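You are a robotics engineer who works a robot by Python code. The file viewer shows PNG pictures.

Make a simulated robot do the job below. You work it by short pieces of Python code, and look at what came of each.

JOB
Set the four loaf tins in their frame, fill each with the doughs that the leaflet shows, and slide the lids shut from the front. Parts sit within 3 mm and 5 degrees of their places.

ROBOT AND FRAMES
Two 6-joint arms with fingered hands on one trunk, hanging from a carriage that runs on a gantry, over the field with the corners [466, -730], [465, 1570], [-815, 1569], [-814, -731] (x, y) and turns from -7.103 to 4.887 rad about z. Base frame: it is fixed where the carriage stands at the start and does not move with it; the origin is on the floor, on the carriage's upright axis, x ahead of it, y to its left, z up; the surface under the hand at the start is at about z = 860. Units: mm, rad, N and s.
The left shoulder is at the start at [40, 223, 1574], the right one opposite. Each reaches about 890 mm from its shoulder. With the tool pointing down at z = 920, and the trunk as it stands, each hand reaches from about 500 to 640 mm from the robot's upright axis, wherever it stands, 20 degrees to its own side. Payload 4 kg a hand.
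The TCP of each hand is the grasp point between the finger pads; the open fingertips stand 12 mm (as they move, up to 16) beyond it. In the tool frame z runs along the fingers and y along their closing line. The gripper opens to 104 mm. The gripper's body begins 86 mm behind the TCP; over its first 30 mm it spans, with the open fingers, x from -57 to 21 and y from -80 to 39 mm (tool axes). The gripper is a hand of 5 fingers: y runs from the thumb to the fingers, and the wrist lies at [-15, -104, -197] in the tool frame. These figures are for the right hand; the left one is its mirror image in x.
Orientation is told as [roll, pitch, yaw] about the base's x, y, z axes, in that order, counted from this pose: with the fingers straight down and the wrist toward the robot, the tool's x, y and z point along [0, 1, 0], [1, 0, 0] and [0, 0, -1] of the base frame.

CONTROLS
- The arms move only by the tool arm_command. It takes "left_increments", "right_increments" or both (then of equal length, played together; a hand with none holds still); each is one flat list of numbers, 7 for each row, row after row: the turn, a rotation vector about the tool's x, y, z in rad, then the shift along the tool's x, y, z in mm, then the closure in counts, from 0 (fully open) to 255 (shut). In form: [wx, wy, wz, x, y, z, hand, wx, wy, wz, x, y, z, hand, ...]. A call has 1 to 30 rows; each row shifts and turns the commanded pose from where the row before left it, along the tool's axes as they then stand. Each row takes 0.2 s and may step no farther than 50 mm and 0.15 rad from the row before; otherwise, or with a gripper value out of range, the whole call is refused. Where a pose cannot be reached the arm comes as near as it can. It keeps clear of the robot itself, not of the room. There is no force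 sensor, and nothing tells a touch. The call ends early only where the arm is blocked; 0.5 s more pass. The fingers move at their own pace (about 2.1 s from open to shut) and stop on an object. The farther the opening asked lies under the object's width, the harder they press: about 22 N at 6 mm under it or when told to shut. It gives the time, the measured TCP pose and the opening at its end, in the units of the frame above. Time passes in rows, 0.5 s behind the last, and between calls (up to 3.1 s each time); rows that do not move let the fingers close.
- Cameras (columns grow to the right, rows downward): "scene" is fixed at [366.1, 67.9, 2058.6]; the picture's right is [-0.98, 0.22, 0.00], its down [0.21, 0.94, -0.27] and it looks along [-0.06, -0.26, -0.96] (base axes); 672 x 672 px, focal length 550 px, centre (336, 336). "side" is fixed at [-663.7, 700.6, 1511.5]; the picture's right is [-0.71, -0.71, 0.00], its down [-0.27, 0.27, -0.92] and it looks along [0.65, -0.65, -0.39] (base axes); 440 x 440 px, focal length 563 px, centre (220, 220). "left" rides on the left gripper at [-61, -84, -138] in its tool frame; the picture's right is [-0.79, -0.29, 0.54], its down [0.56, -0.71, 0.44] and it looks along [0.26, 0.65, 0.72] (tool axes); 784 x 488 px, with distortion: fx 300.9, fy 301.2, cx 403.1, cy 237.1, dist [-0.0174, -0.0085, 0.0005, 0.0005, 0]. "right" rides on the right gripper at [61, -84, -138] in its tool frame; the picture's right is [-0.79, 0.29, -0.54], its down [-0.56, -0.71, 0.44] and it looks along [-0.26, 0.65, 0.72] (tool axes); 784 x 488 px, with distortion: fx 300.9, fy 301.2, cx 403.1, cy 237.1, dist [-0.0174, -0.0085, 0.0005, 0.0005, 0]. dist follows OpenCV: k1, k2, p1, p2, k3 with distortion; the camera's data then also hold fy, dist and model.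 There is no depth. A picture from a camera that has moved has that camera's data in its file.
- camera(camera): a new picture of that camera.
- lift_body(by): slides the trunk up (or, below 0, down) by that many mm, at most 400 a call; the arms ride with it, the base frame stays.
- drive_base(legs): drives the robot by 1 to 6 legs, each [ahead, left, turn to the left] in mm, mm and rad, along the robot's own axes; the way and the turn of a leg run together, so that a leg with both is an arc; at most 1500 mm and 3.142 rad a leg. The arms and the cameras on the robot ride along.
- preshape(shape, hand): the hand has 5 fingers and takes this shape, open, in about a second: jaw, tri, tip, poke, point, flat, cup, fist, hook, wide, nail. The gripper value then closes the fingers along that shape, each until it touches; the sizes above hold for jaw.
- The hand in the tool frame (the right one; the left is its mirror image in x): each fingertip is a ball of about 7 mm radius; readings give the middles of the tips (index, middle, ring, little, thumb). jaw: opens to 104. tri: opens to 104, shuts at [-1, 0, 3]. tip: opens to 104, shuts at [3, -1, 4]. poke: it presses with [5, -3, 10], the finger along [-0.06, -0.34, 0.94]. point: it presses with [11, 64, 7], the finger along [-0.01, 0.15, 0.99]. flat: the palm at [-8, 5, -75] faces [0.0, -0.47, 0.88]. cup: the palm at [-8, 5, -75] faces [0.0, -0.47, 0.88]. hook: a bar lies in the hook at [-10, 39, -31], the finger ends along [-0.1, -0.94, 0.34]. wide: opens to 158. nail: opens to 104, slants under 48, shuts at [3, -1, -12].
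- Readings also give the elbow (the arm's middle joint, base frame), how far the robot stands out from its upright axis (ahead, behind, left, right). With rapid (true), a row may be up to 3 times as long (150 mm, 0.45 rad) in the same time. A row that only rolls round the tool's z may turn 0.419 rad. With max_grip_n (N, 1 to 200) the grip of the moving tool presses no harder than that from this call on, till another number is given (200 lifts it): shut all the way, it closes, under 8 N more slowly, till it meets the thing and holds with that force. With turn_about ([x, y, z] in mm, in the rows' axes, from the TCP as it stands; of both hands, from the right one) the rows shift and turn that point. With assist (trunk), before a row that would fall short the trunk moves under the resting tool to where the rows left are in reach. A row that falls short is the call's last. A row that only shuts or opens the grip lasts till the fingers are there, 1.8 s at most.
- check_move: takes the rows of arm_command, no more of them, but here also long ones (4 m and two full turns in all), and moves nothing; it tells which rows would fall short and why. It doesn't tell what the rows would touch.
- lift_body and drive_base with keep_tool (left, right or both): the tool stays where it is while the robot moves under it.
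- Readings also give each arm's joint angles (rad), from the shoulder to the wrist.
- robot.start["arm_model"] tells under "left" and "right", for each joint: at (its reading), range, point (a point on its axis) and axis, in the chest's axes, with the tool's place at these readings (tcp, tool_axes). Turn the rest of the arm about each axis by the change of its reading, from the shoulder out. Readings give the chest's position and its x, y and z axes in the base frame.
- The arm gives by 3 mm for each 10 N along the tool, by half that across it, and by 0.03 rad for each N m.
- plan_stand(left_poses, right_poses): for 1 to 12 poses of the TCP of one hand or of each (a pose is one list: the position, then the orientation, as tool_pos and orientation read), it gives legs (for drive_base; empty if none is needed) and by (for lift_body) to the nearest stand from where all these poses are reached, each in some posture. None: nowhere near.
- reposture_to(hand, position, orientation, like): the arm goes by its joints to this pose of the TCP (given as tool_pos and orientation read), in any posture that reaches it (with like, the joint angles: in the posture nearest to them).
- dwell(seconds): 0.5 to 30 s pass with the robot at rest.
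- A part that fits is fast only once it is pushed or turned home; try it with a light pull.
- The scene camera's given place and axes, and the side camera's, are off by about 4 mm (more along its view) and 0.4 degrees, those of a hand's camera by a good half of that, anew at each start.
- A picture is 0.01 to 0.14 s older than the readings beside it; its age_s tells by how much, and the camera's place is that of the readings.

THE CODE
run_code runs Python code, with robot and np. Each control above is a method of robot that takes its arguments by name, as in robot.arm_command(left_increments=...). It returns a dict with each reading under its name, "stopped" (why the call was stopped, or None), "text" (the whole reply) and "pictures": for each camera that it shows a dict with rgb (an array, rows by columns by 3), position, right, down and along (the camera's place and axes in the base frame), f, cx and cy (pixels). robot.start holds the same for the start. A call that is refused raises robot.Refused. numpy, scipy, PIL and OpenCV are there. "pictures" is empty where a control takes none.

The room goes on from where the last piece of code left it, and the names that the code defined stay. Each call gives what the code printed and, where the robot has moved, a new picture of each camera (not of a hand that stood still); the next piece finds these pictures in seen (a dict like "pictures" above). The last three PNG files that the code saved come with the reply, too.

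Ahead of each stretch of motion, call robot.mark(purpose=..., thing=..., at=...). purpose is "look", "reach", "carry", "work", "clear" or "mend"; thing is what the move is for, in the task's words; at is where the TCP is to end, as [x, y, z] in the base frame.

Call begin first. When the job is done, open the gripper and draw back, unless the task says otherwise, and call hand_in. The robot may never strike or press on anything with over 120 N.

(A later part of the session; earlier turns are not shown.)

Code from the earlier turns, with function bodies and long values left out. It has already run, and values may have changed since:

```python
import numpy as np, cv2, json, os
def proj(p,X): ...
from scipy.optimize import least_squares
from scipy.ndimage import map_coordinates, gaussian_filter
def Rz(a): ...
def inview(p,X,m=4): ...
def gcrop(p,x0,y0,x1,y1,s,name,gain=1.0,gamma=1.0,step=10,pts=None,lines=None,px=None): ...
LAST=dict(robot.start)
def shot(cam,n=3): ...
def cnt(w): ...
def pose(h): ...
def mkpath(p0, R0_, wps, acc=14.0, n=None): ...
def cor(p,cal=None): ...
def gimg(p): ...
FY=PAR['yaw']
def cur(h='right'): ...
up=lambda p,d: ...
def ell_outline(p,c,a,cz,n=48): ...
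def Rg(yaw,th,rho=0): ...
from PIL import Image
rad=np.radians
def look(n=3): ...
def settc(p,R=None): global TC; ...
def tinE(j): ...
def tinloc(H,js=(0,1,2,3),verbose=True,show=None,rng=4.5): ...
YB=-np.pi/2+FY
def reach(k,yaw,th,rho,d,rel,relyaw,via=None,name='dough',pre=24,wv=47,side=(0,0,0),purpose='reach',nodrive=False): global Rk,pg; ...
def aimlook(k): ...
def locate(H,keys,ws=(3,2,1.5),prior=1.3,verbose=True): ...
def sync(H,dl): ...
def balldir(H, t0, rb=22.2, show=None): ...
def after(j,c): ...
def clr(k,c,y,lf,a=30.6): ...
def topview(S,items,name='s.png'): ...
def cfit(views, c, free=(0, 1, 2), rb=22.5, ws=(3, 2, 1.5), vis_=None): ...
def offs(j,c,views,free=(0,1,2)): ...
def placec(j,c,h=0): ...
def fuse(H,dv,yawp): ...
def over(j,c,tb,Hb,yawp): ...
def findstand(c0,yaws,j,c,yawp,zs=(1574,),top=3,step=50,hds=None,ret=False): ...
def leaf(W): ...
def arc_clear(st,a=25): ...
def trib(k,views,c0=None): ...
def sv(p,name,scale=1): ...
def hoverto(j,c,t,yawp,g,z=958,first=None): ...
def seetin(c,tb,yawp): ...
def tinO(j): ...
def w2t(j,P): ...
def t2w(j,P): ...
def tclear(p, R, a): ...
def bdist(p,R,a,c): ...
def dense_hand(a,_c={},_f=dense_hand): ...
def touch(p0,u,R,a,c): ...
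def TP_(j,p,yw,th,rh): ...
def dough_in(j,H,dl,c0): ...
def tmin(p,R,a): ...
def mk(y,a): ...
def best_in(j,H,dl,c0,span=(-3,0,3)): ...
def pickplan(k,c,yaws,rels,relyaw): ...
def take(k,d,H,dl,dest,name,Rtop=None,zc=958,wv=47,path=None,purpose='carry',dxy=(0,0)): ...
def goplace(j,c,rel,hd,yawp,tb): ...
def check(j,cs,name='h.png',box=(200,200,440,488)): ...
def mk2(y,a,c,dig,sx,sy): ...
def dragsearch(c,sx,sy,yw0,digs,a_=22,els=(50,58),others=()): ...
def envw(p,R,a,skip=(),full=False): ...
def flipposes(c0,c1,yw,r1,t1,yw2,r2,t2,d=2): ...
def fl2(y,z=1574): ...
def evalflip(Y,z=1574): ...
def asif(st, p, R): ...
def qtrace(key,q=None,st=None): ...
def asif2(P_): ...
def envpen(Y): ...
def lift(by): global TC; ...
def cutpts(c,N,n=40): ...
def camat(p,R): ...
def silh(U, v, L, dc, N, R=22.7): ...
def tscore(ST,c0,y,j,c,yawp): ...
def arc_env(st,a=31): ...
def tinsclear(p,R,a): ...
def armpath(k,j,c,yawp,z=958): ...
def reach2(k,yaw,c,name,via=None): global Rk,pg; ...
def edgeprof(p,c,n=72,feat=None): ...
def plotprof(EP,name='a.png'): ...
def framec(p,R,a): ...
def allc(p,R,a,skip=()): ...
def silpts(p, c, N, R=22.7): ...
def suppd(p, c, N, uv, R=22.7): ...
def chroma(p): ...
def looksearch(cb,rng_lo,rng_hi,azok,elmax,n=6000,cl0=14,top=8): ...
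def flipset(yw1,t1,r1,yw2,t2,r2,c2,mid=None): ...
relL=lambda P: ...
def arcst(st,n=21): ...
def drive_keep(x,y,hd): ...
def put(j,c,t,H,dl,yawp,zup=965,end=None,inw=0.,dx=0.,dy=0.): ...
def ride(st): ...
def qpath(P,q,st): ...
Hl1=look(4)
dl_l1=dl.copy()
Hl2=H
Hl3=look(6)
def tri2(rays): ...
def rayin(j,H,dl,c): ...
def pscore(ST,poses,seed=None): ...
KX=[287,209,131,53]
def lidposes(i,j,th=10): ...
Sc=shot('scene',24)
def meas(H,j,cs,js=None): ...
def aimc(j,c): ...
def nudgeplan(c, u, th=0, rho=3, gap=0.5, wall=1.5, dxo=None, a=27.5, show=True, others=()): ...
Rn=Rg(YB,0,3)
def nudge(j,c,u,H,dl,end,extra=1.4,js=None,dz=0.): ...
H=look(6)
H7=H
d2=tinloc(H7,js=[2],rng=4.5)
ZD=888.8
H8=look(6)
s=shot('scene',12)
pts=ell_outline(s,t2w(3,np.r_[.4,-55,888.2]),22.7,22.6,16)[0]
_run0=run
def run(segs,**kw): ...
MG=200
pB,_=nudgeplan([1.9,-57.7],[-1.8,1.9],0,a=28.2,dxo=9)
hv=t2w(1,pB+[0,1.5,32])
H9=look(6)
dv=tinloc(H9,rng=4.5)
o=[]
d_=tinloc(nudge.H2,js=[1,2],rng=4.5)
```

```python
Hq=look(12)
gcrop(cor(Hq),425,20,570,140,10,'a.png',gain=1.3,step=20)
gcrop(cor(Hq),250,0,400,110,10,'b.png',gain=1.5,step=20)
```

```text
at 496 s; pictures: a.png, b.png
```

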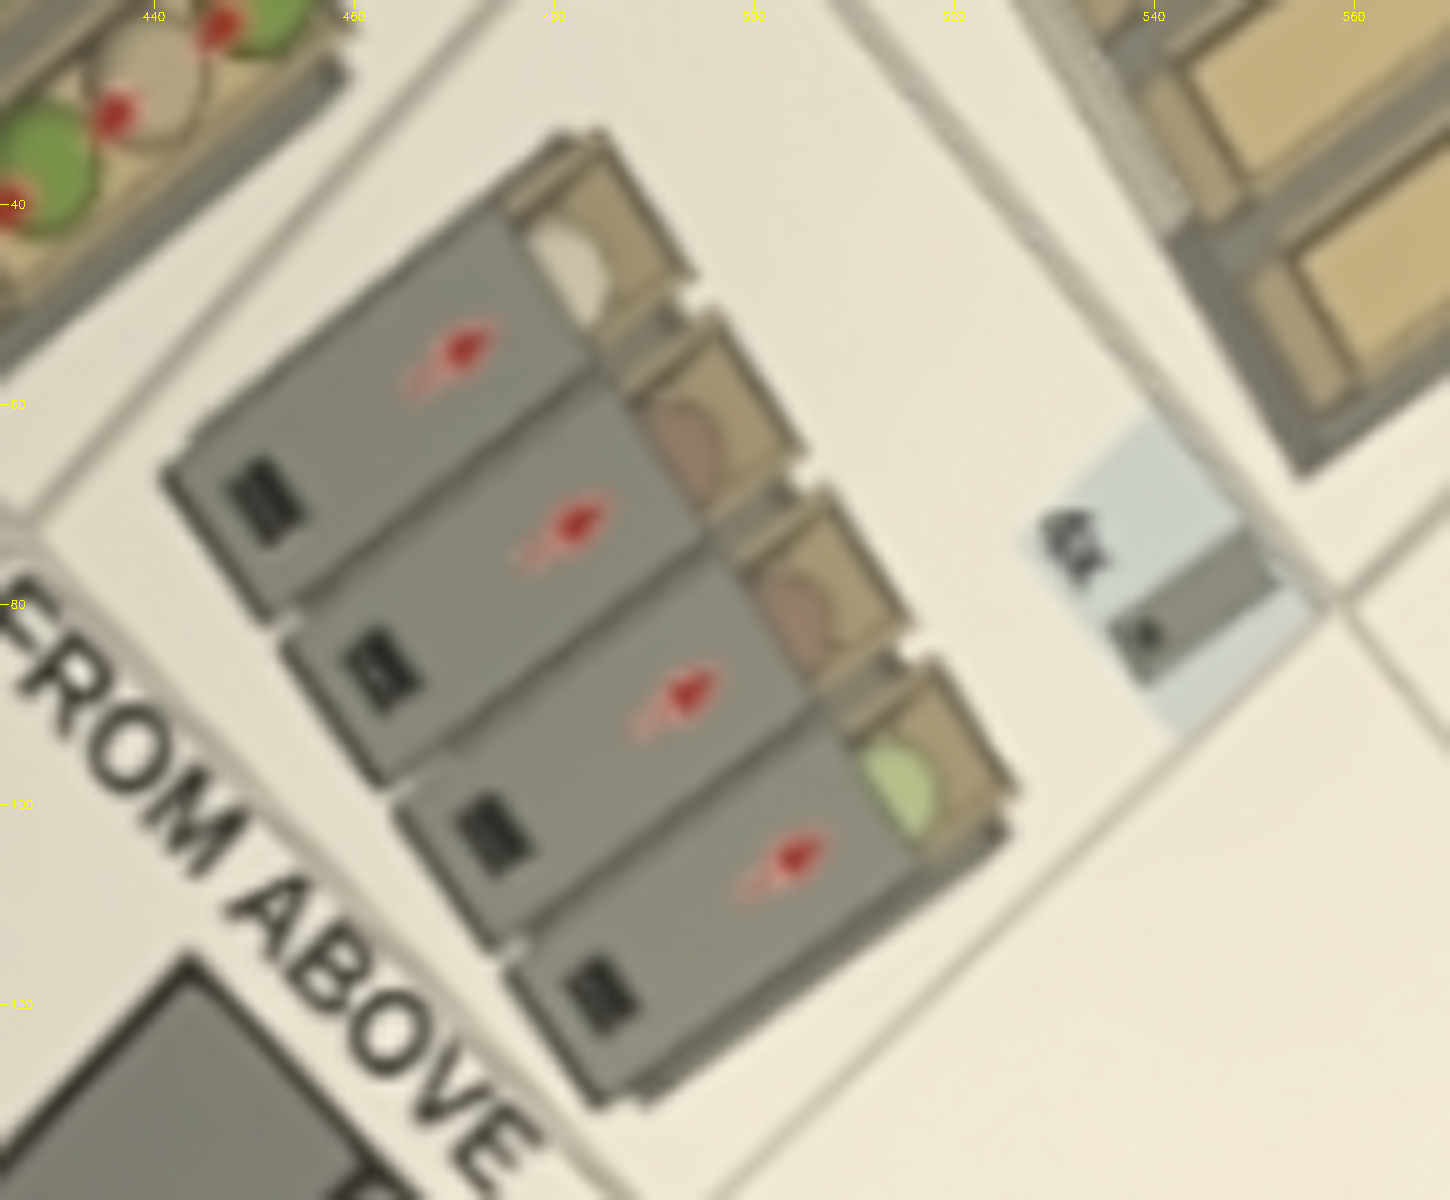

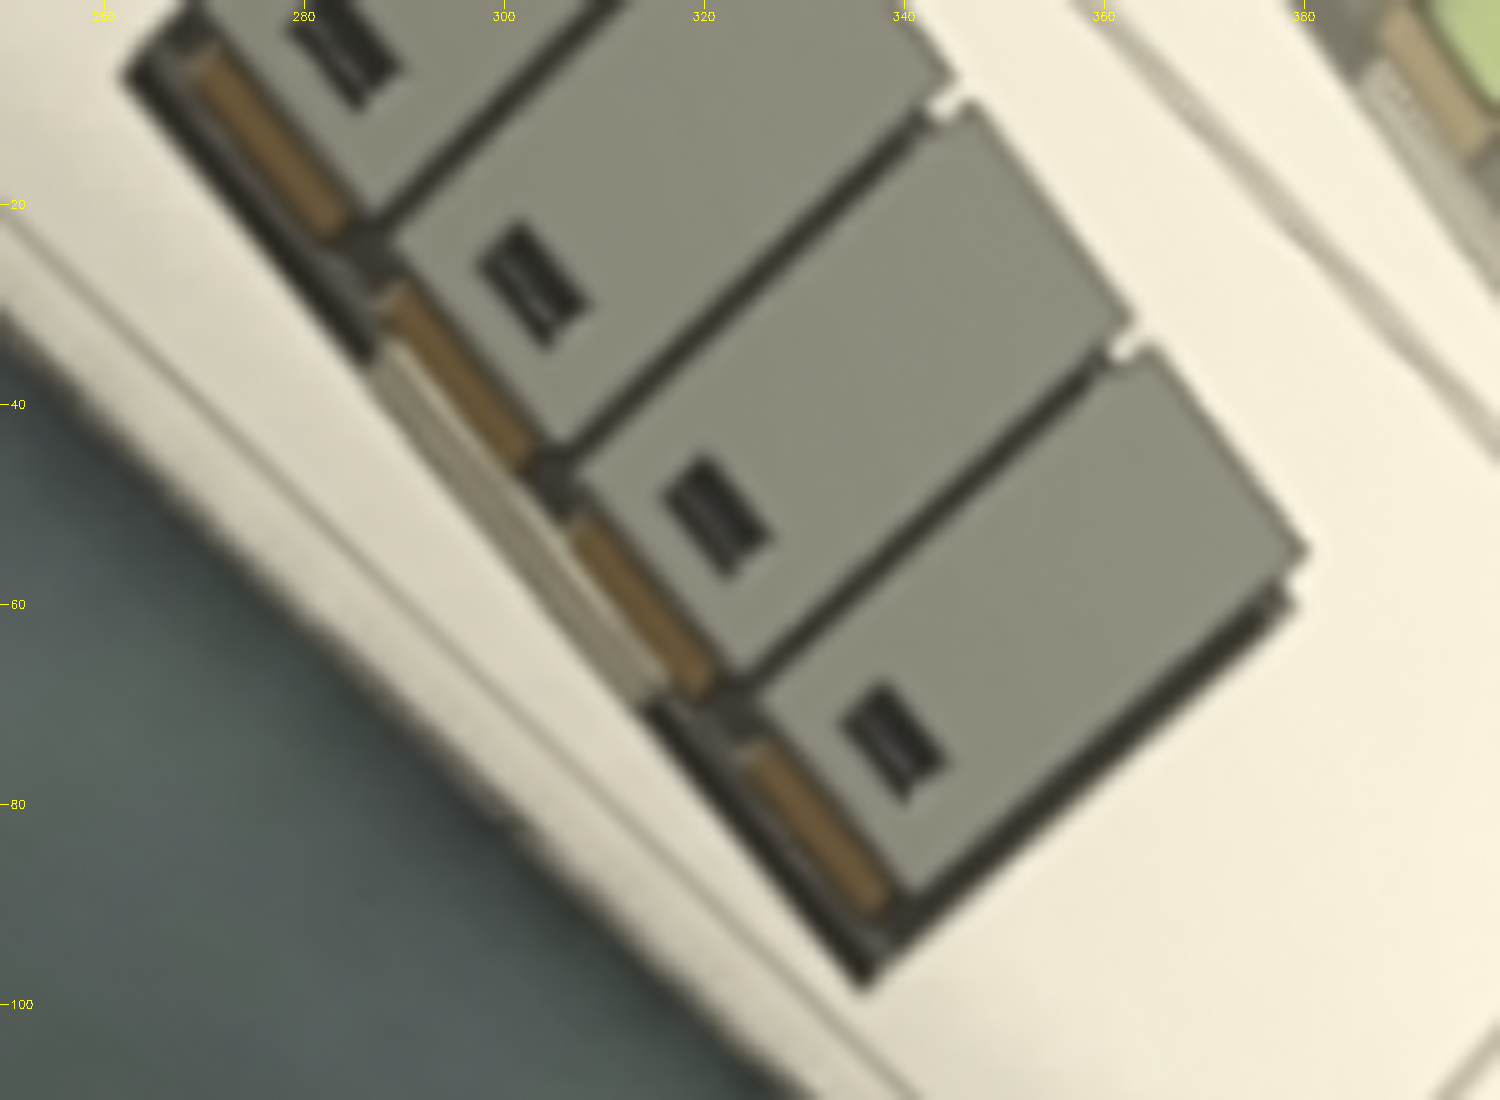

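```python
THL=8; Rl=Rg(rad(-90),THL,0); hvl=np.array([287,-48,890.])-32*Rl[:,2]+[1,0,0]
robot.mark(purpose='mend',thing='brown dough, back of the second tin',at=t2w(1,nudgeplan([1.4,-57.7],[-1.3,1.9],0,a=28.2,dxo=7,show=False)[0]).tolist())
sync(H9,np.array([2.8,-2.3,.8])); p,R=nudgeplan([1.4,-57.7],[-1.3,1.9],0,a=28.2,dxo=7); Rw=Rn; j=1; u=np.array([-1.3,1.9]); un=u/np.linalg.norm(u)
p0=t2w(j,p); run([([(t2w(j,p+[0,1.5,7]),Rw,12,3),(up(p0,1),Rw,5,0)],cnt(41))])
Hn=look(4); dv=tinloc(Hn,js=[0,1],rng=4); e=Hn['tool'][0]+fuse(Hn,dv,YB)*.4+.6*dv-up(p0,1); print('start off',Rz(-FY)@e); assert np.linalg.norm(e)<3
settc(up(p0,1)+.8*e); p1=t2w(j,p+np.r_[u+1.6*un,0])
run([([(t2w(j,p+np.r_[.8*un,0]),Rw,3,0),(p1,Rw,2.5,0)],cnt(41))]); Hn2=look(4); dv=tinloc(Hn2,js=[0,1],rng=4); print(best_in(1,Hn,tinloc(Hn,js=[0,1],rng=4),np.r_[1,-57.5,ZD],span=(-1.5,0,1.5)),best_in(1,Hn2,dv,np.r_[0,-56,ZD],span=(-1.5,0,1.5)))
robot.mark(purpose='reach',thing='first lid',at=[287,-48,890])
W=[(up(p1,8),Rw,8,4),(np.r_[p1[:2],955],Rw,30,15),(np.array([340,-70,957.]),Rl,45,30),(hvl,Rl,25,0)]
PP=mkpath(*cur(),W); print(min(min(tinsclear(a,b,28.2),envw(a,b,28.2)) for a,b in PP[4:]))
run([(W,lambda n:np.r_[[cnt(41)]*5,[cnt(30)]*(n-5)])]); print(LAST['right_fingertips'])
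HL=look(8); sv(HL,'h.png',2)
```

```text
start [   9.  -104.5  915.2] {'side': (6.3, 'th1.1'), 'end': (1.0, 'th0.0'), 'floor': (31.6, 'idx0.0')} (0.61, 'th0.0', array([-0.24,  0.61, -0.76])) []
rows 4 err 0.0 margin 0.79 smin 67 dq 0.06 [ 0.13  0.65  0.83  0.01 -1.11  1.64]
t 497.2 stop None | right [573.6, -298.6, 915.6] [-0.05, 0.003, -1.64] w 42.3 | base [160.9, 369.2, 0.152]
  off target [-2.05  1.09 -0.56] [ 2.83 -2.56  0.79]
tin delta [ 2.6 -3.3  0.4] n 78 score 0.83
start off [ 0.66 -0.9   0.07]
rows 2 err 0.0 margin 0.80 smin 67 dq 0.02 [ 0.11  0.65  0.85  0.01 -1.12  1.64]
t 498.1 stop None | right [572.7, -293.8, 915.4] [-0.05, 0.003, -1.642] w 40.4 | base [160.9, 369.2, 0.152]
  off target [-0.98  2.52  0.24] [ 2.83 -2.57 -1.21]
tin delta [ 1.3 -3.1 -0.2] n 81 score 0.84
tin delta [ 2.6 -3.3  0.4] n 78 score 0.83
(array([  1.11, -57.95, 888.8 ]), 7) (array([ -0.09, -55.57, 888.8 ]), 8)
(13.6, 'tins', 'th0.0')
rows 13 err 0.0 margin 0.29 smin 73 dq 0.22 [-0.86  0.11  1.87 -0.72 -1.3   2.1 ]
t 501.1 stop None | right [286.8, -40.7, 920.4] [0.004, -0.137, -1.577] w 29.9 | base [160.9, 369.2, 0.152]
  off target [-1.2   2.85 -1.29] [ 2.61 -3.97 -5.65]
[[5.9, 22.2, 4.1], [-9.5, 22.0, 4.5], [-26.4, -7.0, -55.1], [-42.2, -9.9, -62.8], [0.8, -23.2, 2.9]]
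at 501 s; pictures: scene, right, side, h.png
```

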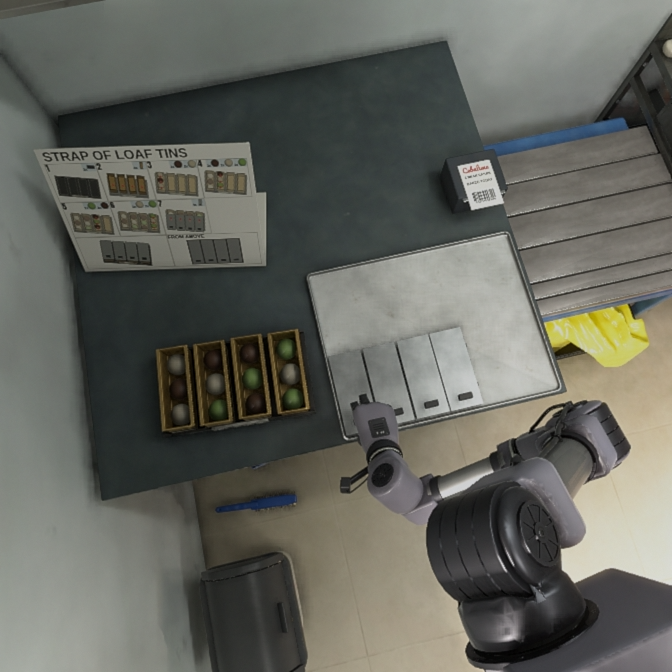

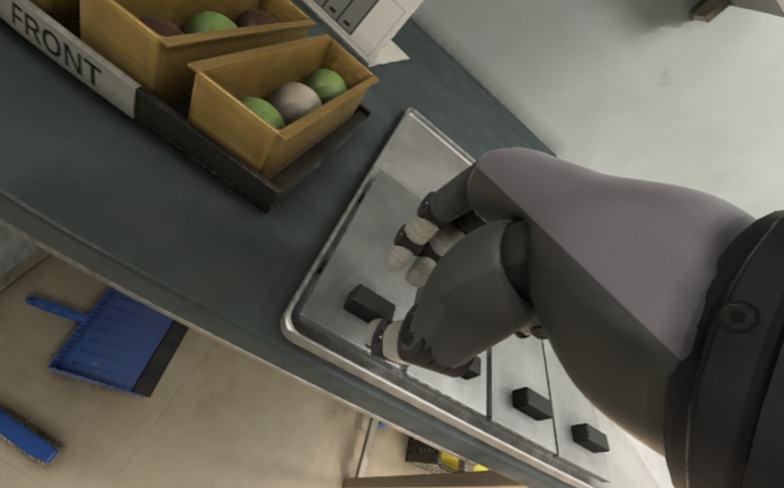

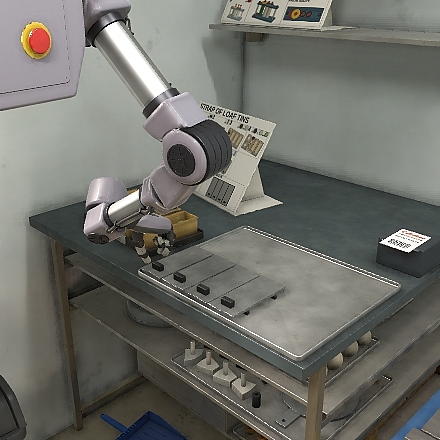

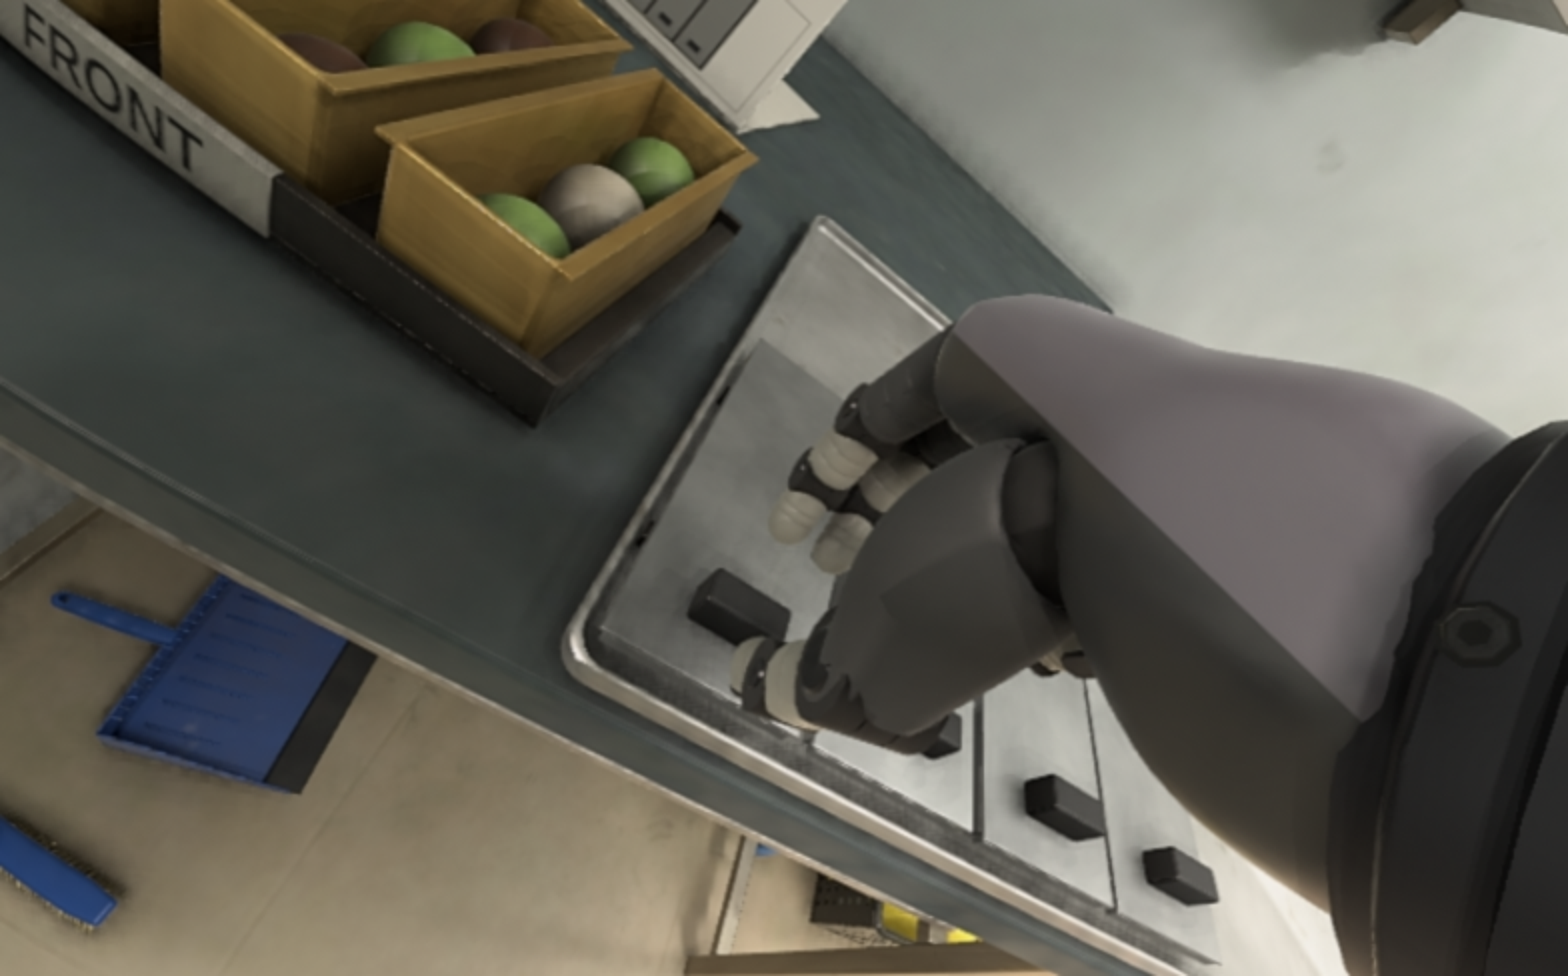

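```python
Sc2=shot('scene',24); Sd2=shot('side',16); HL=look(16)
LN=[tinE(j)[k] for j in range(4) for k in ('foL','foR','eoF','eoB')]
pts=np.vstack([ell_outline(Sc2,t2w(j,np.array([0,y,ZD])),22.7,22.6,16)[0] for j in range(4) for y in (-56,0,56)])
gcrop(cor(Sc2),150,322,315,440,9,'h.png',pts=pts,gain=2)
gcrop(cor(HL),280,255,420,380,11,'a.png',gain=1.8)
gcrop(cor(HL),400,350,620,488,7,'b.png',gain=1.3)
```

```text
at 501 s; pictures: h.png, a.png, b.png
```

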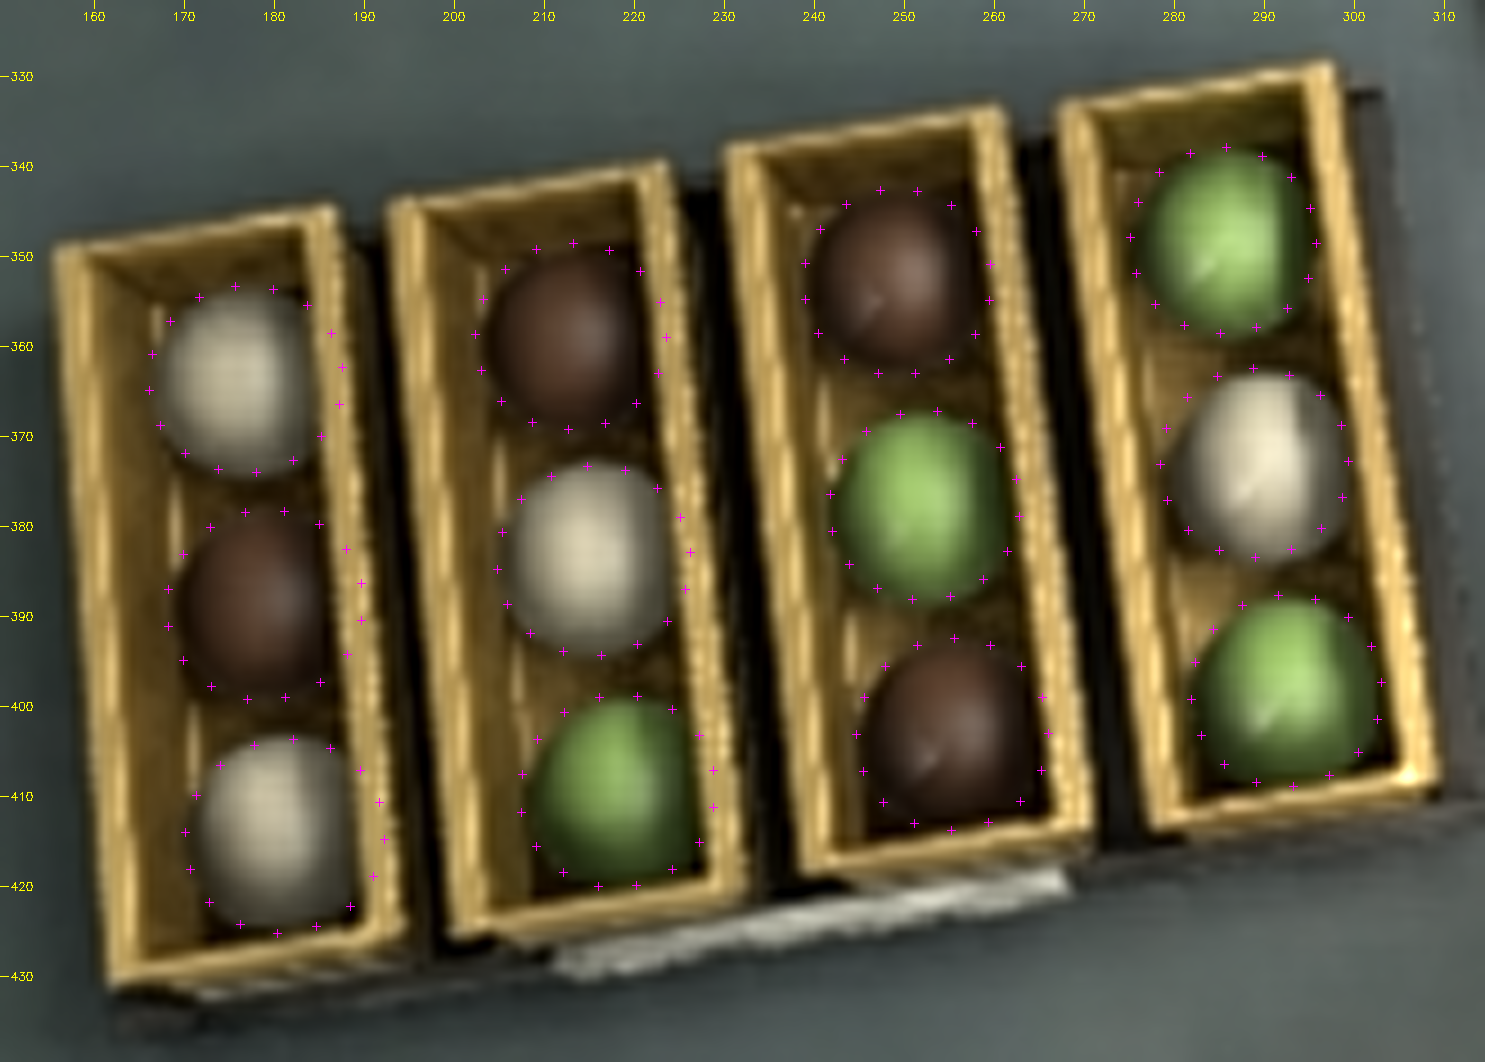

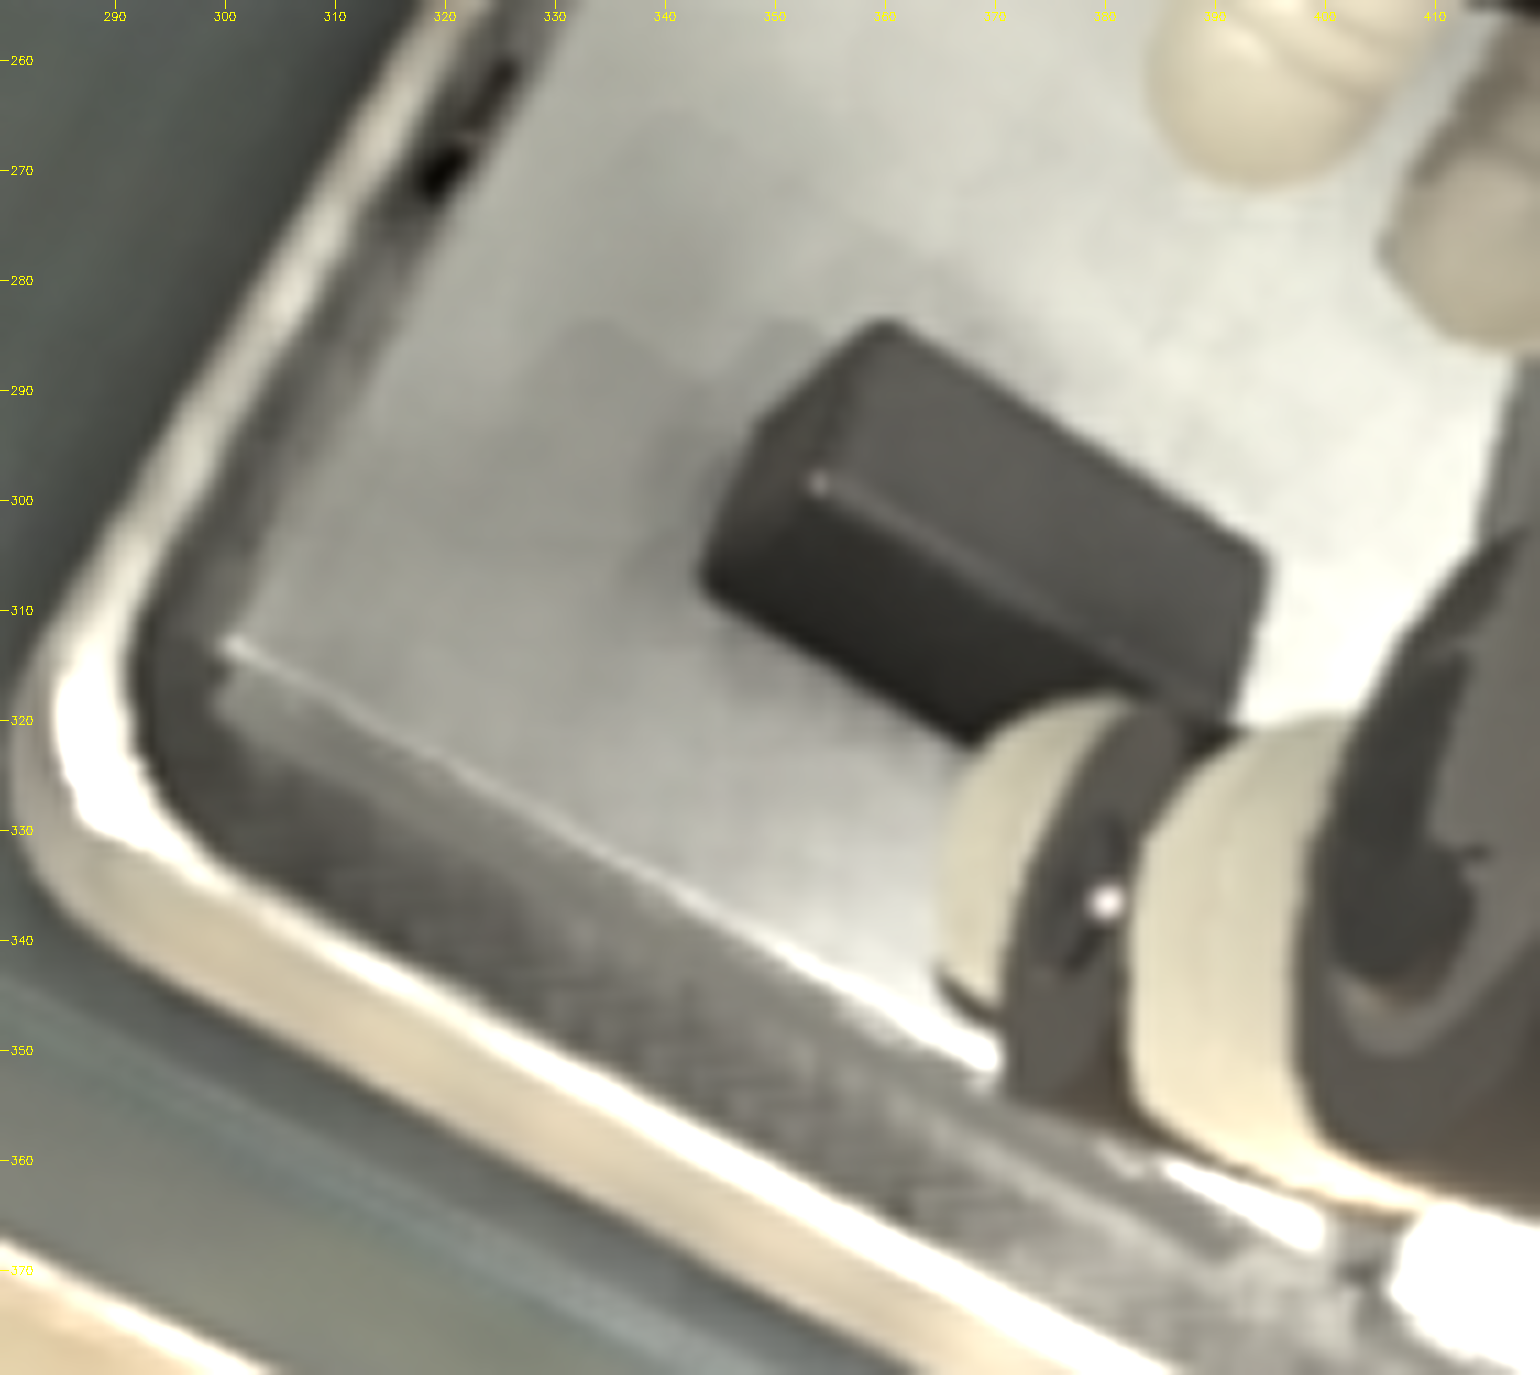

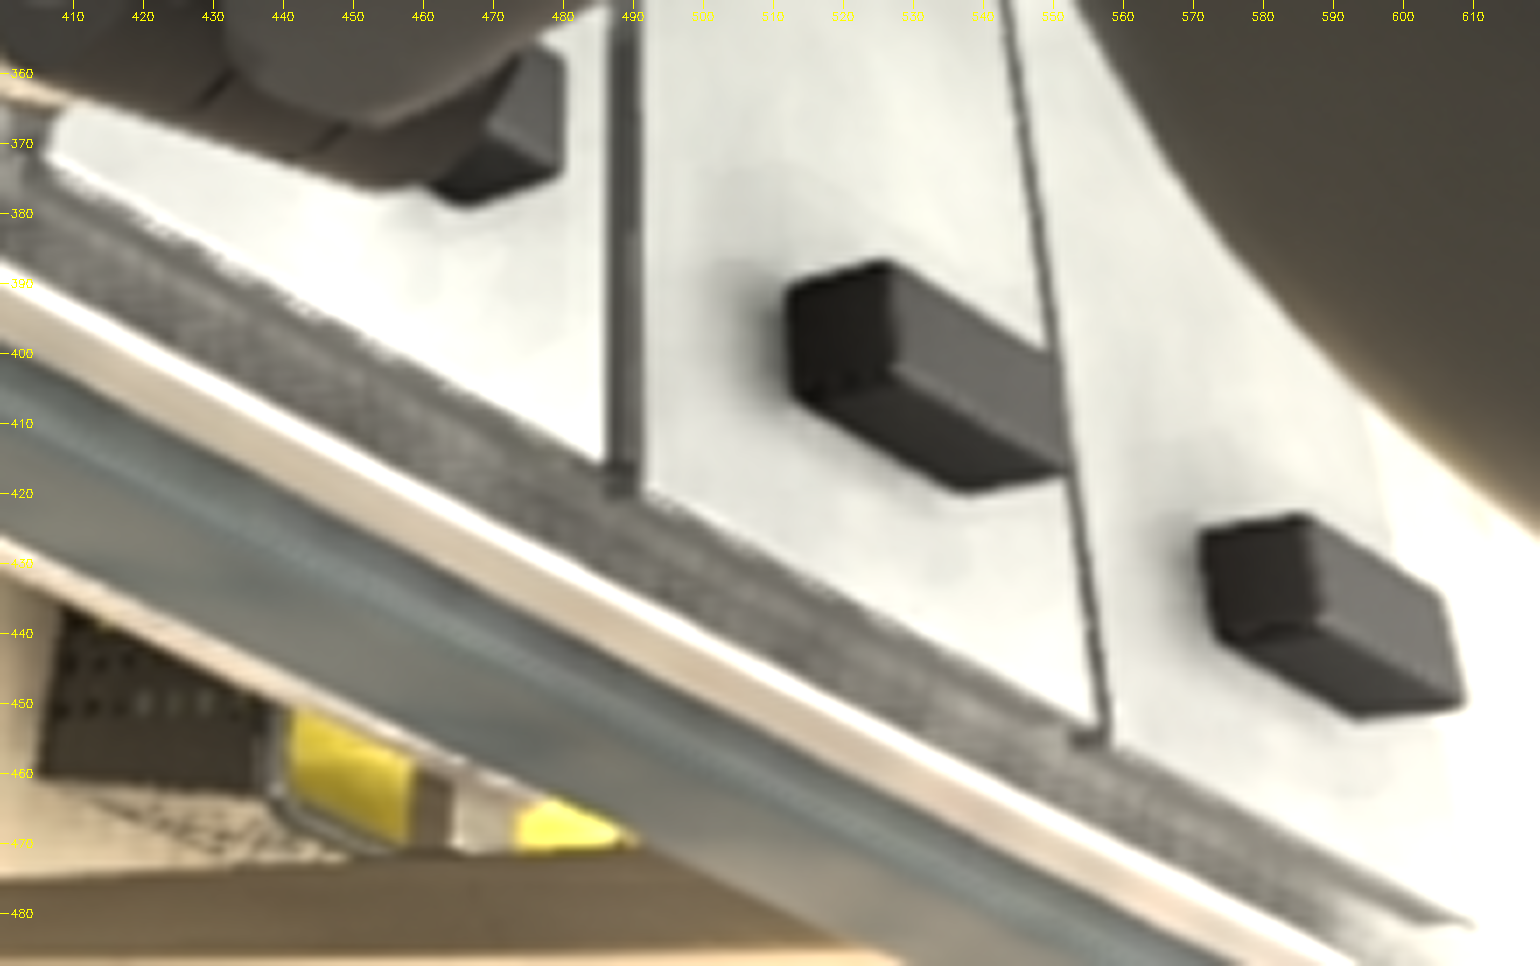

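```python
LD=dict(W=74.,L=177.,kw=30.,kt=12.,kh=16.,ky=66.5,sk=6.5)
def lidE(p,R,D=None):
    # lid frame: origin mid top face, y to the front (knob), z up
    D=D or LD; w,l=D['W']/2,D['L']/2; a,b,h,k=D['kw']/2,D['kt']/2,D['kh'],D['ky']; s=D['sk']
    E={'R':([w,-l,0],[w,l,0]),'L':([-w,-l,0],[-w,l,0]),'F':([w,l,0],[-w,l,0]),'B':([w,-l,0],[-w,-l,0]),'Fb':([w,l,-s],[-w,l,-s]),'Rb':([w,-l+12,-s],[w,l,-s]),'Lb':([-w,-l+12,-s],[-w,l,-s])}
    for n,sy in (('F',1),('B',-1)):
        E['kt'+n]=([a,k+sy*b,h],[-a,k+sy*b,h]); E['kb'+n]=([a,k+sy*b,0],[-a,k+sy*b,0])
    for n,sx in (('R',1),('L',-1)):
        E['kt'+n]=([sx*a,k-b,h],[sx*a,k+b,h]); E['kb'+n]=([sx*a,k-b,0],[sx*a,k+b,0])
        for m,sy in (('F',1),('B',-1)): E['kv'+n+m]=([sx*a,k+sy*b,0],[sx*a,k+sy*b,h])
    return {n:(p+R@np.array(u,float),p+R@np.array(v,float)) for n,(u,v) in E.items()}
def ksil(p,R,o,D=None):
    D=D or LD; c=R.T@(o-p)-[0,D['ky'],0]; f={'R':c[0]>D['kw']/2,'L':c[0]<-D['kw']/2,'F':c[1]>D['kt']/2,'B':c[1]<-D['kt']/2}; o_=[]
    for n in 'RLFB': o_.append(('kb' if f[n] else 'kt')+n)
    for n in 'RL':
        for m in 'FB':
            if f[n]!=f[m]: o_.append('kv'+n+m)
    return o_
dHL=tinloc(HL,js=[2,3],rng=4.5); print(pose('right')[0]-HL['tool'][0])
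LP=[np.array([x,-114.5,877.8]) for x in KX]
LN=[(a-dHL,b-dHL) for i in range(4) for k,(a,b) in lidE(LP[i],np.eye(3)).items() if k in ['R','L','F','B','Fb']+ksil(LP[i],np.eye(3),cor(HL)['position'])]
gcrop(cor(HL),280,160,620,488,4,'h.png',lines=LN,gain=1.4,step=20)
```

```text
tin delta [ 1.8 -1.6 -0.2] n 175 score 0.72
[ 0.39 -0.37 -0.97]
at 501 s; pictures: h.png
```

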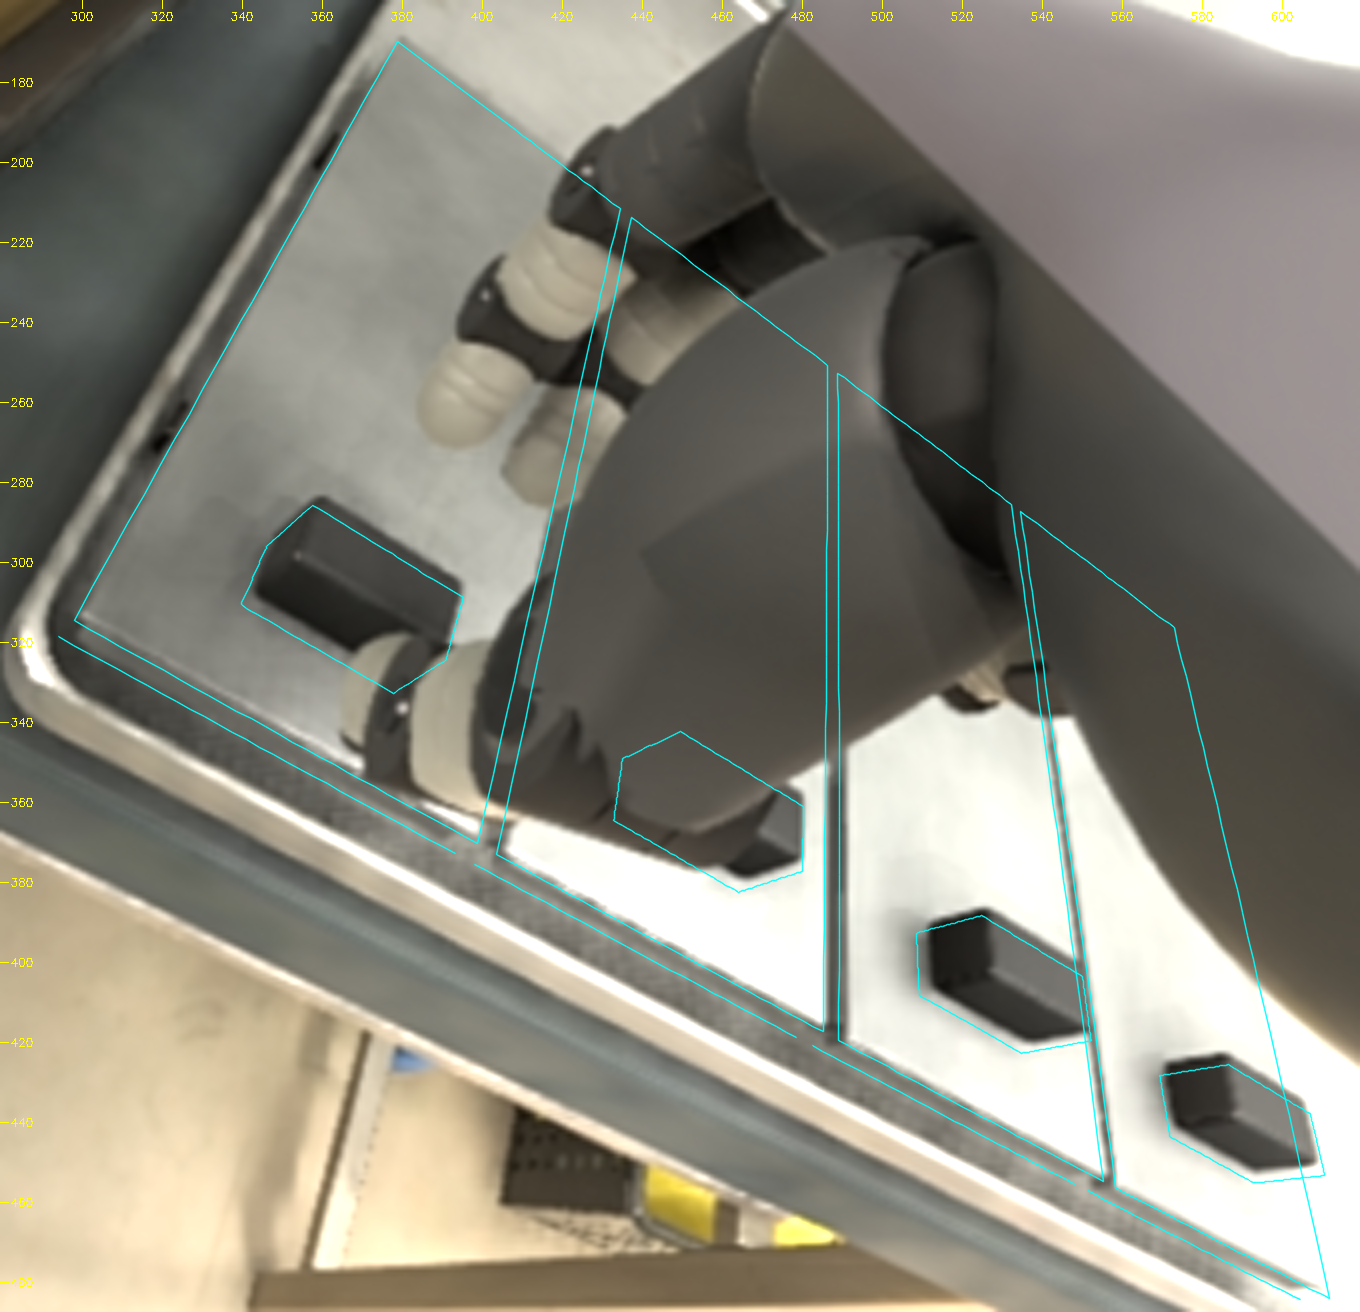

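```python
def sampE(p,a,b,n,w,mask=True,t0=.06,t1=.94,minc=.025):
    q=cor(p); tt=np.linspace(t0,t1,n); X=a+np.outer(tt,b-a); ok=inview(q,X,6)
    if not ok.any(): return np.zeros(0),np.zeros((0,2)),np.zeros((0,2))
    tt,X=tt[ok],X[ok]; uv=proj(q,X); tg=proj(q,X+(b-a)/np.linalg.norm(b-a)*.5)-uv; tg/=np.linalg.norm(tg,axis=1)[:,None]; nn=np.c_[-tg[:,1],tg[:,0]]
    g=gimg(p); o=np.arange(-w-.5,w+.51,.1); pr=0
    for s in (-1,0,1):
        G=uv[:,None]+o[None,:,None]*nn[:,None]+s*tg[:,None]; pr=pr+np.stack([map_coordinates(g[...,c],[G[...,1],G[...,0]],order=1,mode='nearest') for c in range(3)],2)/3
    m=np.linalg.norm(pr[:,10:]-pr[:,:-10],axis=2); i=m.argmax(1); ok=(i>0)&(i<m.shape[1]-1)&(m.max(1)>minc)
    if mask and p['cam']=='right': u=uv.round().astype(int); ok&=HM2[u[:,1],u[:,0]]==0
    return tt[ok],(uv+o[5:-5][i][:,None]*nn)[ok],nn[ok]
import cv2
HM2=np.zeros((488,784),np.uint8); cv2.fillPoly(HM2,[np.array([[381,262],[392,228],[414,190],[468,158],[484,143],[530,143],[600,168],[700,180],[783,205],[783,487],[660,487],[660,458],[600,418],[548,345],[515,342],[476,366],[462,381],[400,368],[368,358],[361,330],[378,314],[405,314],[412,292],[400,282],[388,274]])],1)
def gfit(x0,build,specs,prior,ws=(4,2.5,1.5),verbose=True):
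    # build(x)-> list of edge dicts, one for each view, in that view's own frame ; specs: list of (view, [(key,n)])
    x=np.array(x0,float)
    for w in ws:
        Es=build(x); M=[]
        for v,(p,ks) in enumerate(specs):
            hs=p['cam'] in('scene','side'); m=[(k,*sampE(p,*Es[v][k],n,w*(.6 if hs else 1)+(.3 if hs else 0))) for k,n in ks]; m=[a for a in m if len(a[1])]
            M.append((cor(p),[(a[0],a[1][:,None]) for a in m],np.vstack([a[2] for a in m]),np.vstack([a[3] for a in m]),.35 if hs else .5))
        def res(x):
            Es=build(x); return [((proj(q,np.vstack([Es[v][k][0]+t*(Es[v][k][1]-Es[v][k][0]) for k,t in kt]))-uv)*nn).sum(1)/s for v,(q,kt,uv,nn,s) in enumerate(M)]
        def f(x): r=np.concatenate(res(x)); return np.r_[np.sign(r)*np.sqrt(np.log1p(r*r))*.7,prior(x)]
        s=least_squares(f,x,x_scale='jac',ftol=1e-5); x=s.x
    gfit.sd=np.sqrt(np.diag(np.linalg.pinv(s.jac.T@s.jac))); gfit.M=M; gfit.r=res(x)
    if verbose: print('n',[len(r) for r in gfit.r],'med',[round(float(np.median(abs(r))*m[4]),2) for r,m in zip(gfit.r,M)])
    return x
VW=[Sc,Sd2,HL,Hl3,Hl2,Hl1]; D0=[np.zeros(3),np.zeros(3),dHL,np.array([-.6,-1.7,1.3]),np.array([-.5,-.5,1.3]),dl_l1]
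def unp(x): return [(np.r_[x[3*i:3*i+2],x[12]],Rz(x[3*i+2]/1000)) for i in range(4)],dict(zip(['W','L','kw','kt','kh','ky'],x[13:19]),sk=6.5),x[19:].reshape(-1,3)
def build(x):
    P,D,dd=unp(x); E={(i,k):e for i in range(4) for k,e in lidE(*P[i],D).items()}
    return [{k:(a-d,b-d) for k,(a,b) in E.items()} for d in [np.zeros(3)]*2+list(dd)]
x0=np.r_[np.ravel([[x,-115.3,0] for x in KX]),878.5,73.5,177,28,12,14,66.5,np.ravel(D0[2:])]
specs=[]
for v,p in enumerate(VW):
    o=cor(p)['position']; ks=[]
    for i in range(4):
        if v==1 and i==0: continue
        ks+=[((i,k),20 if k in 'RL' else 8) for k in 'RLFB']+[((i,k),3 if v<2 else 5) for k in ksil(LP[i],np.eye(3),o)]
    specs.append((p,ks))
x=gfit(x0,build,specs,lambda x:np.r_[(x[19:]-x0[19:])/1.,(x[:19]-x0[:19])/np.r_[[5,5,20]*4,3,[3]*6]])
P_,D_,dd=unp(x); print(x[:12].reshape(4,3).round(1),x[12].round(2),{k:round(float(v),2) for k,v in D_.items()},dd.round(1),gfit.sd[:19].round(2))
Es=build(x)
gcrop(cor(HL),280,160,620,488,4,'h.png',lines=[Es[2][k] for k,n in specs[2][1]],gain=1.4,step=20)
gcrop(cor(Hl3),0,0,280,310,4,'a.png',lines=[Es[3][k] for k,n in specs[3][1]],gain=1.2,step=20)
```

```text
n [282, 199, 172, 177, 147, 154] med [0.19, 0.26, 0.23, 0.2, 0.22, 0.28]
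[[ 287.8 -113.8    2.3]
 [ 209.6 -113.5    2.2]
 [ 131.7 -113.4    4.7]
 [  56.3 -113.3    5.3]] 879.4 {'W': 72.54, 'L': 177.77, 'kw': 28.44, 'kt': 12.2, 'kh': 15.23, 'ky': 65.33, 'sk': 6.5} [[ 1.7 -0.3 -0.7]
 [-0.5 -0.6 -0.3]
 [-0.4 -0.4 -0.5]
 [-1.5  0.1 -0.9]] [0.13 0.16 0.94 0.12 0.17 1.43 0.14 0.17 2.33 0.16 0.18 2.74 0.15 0.1  0.23 0.13 0.14 0.11 0.13]
at 501 s; pictures: h.png, a.png
```

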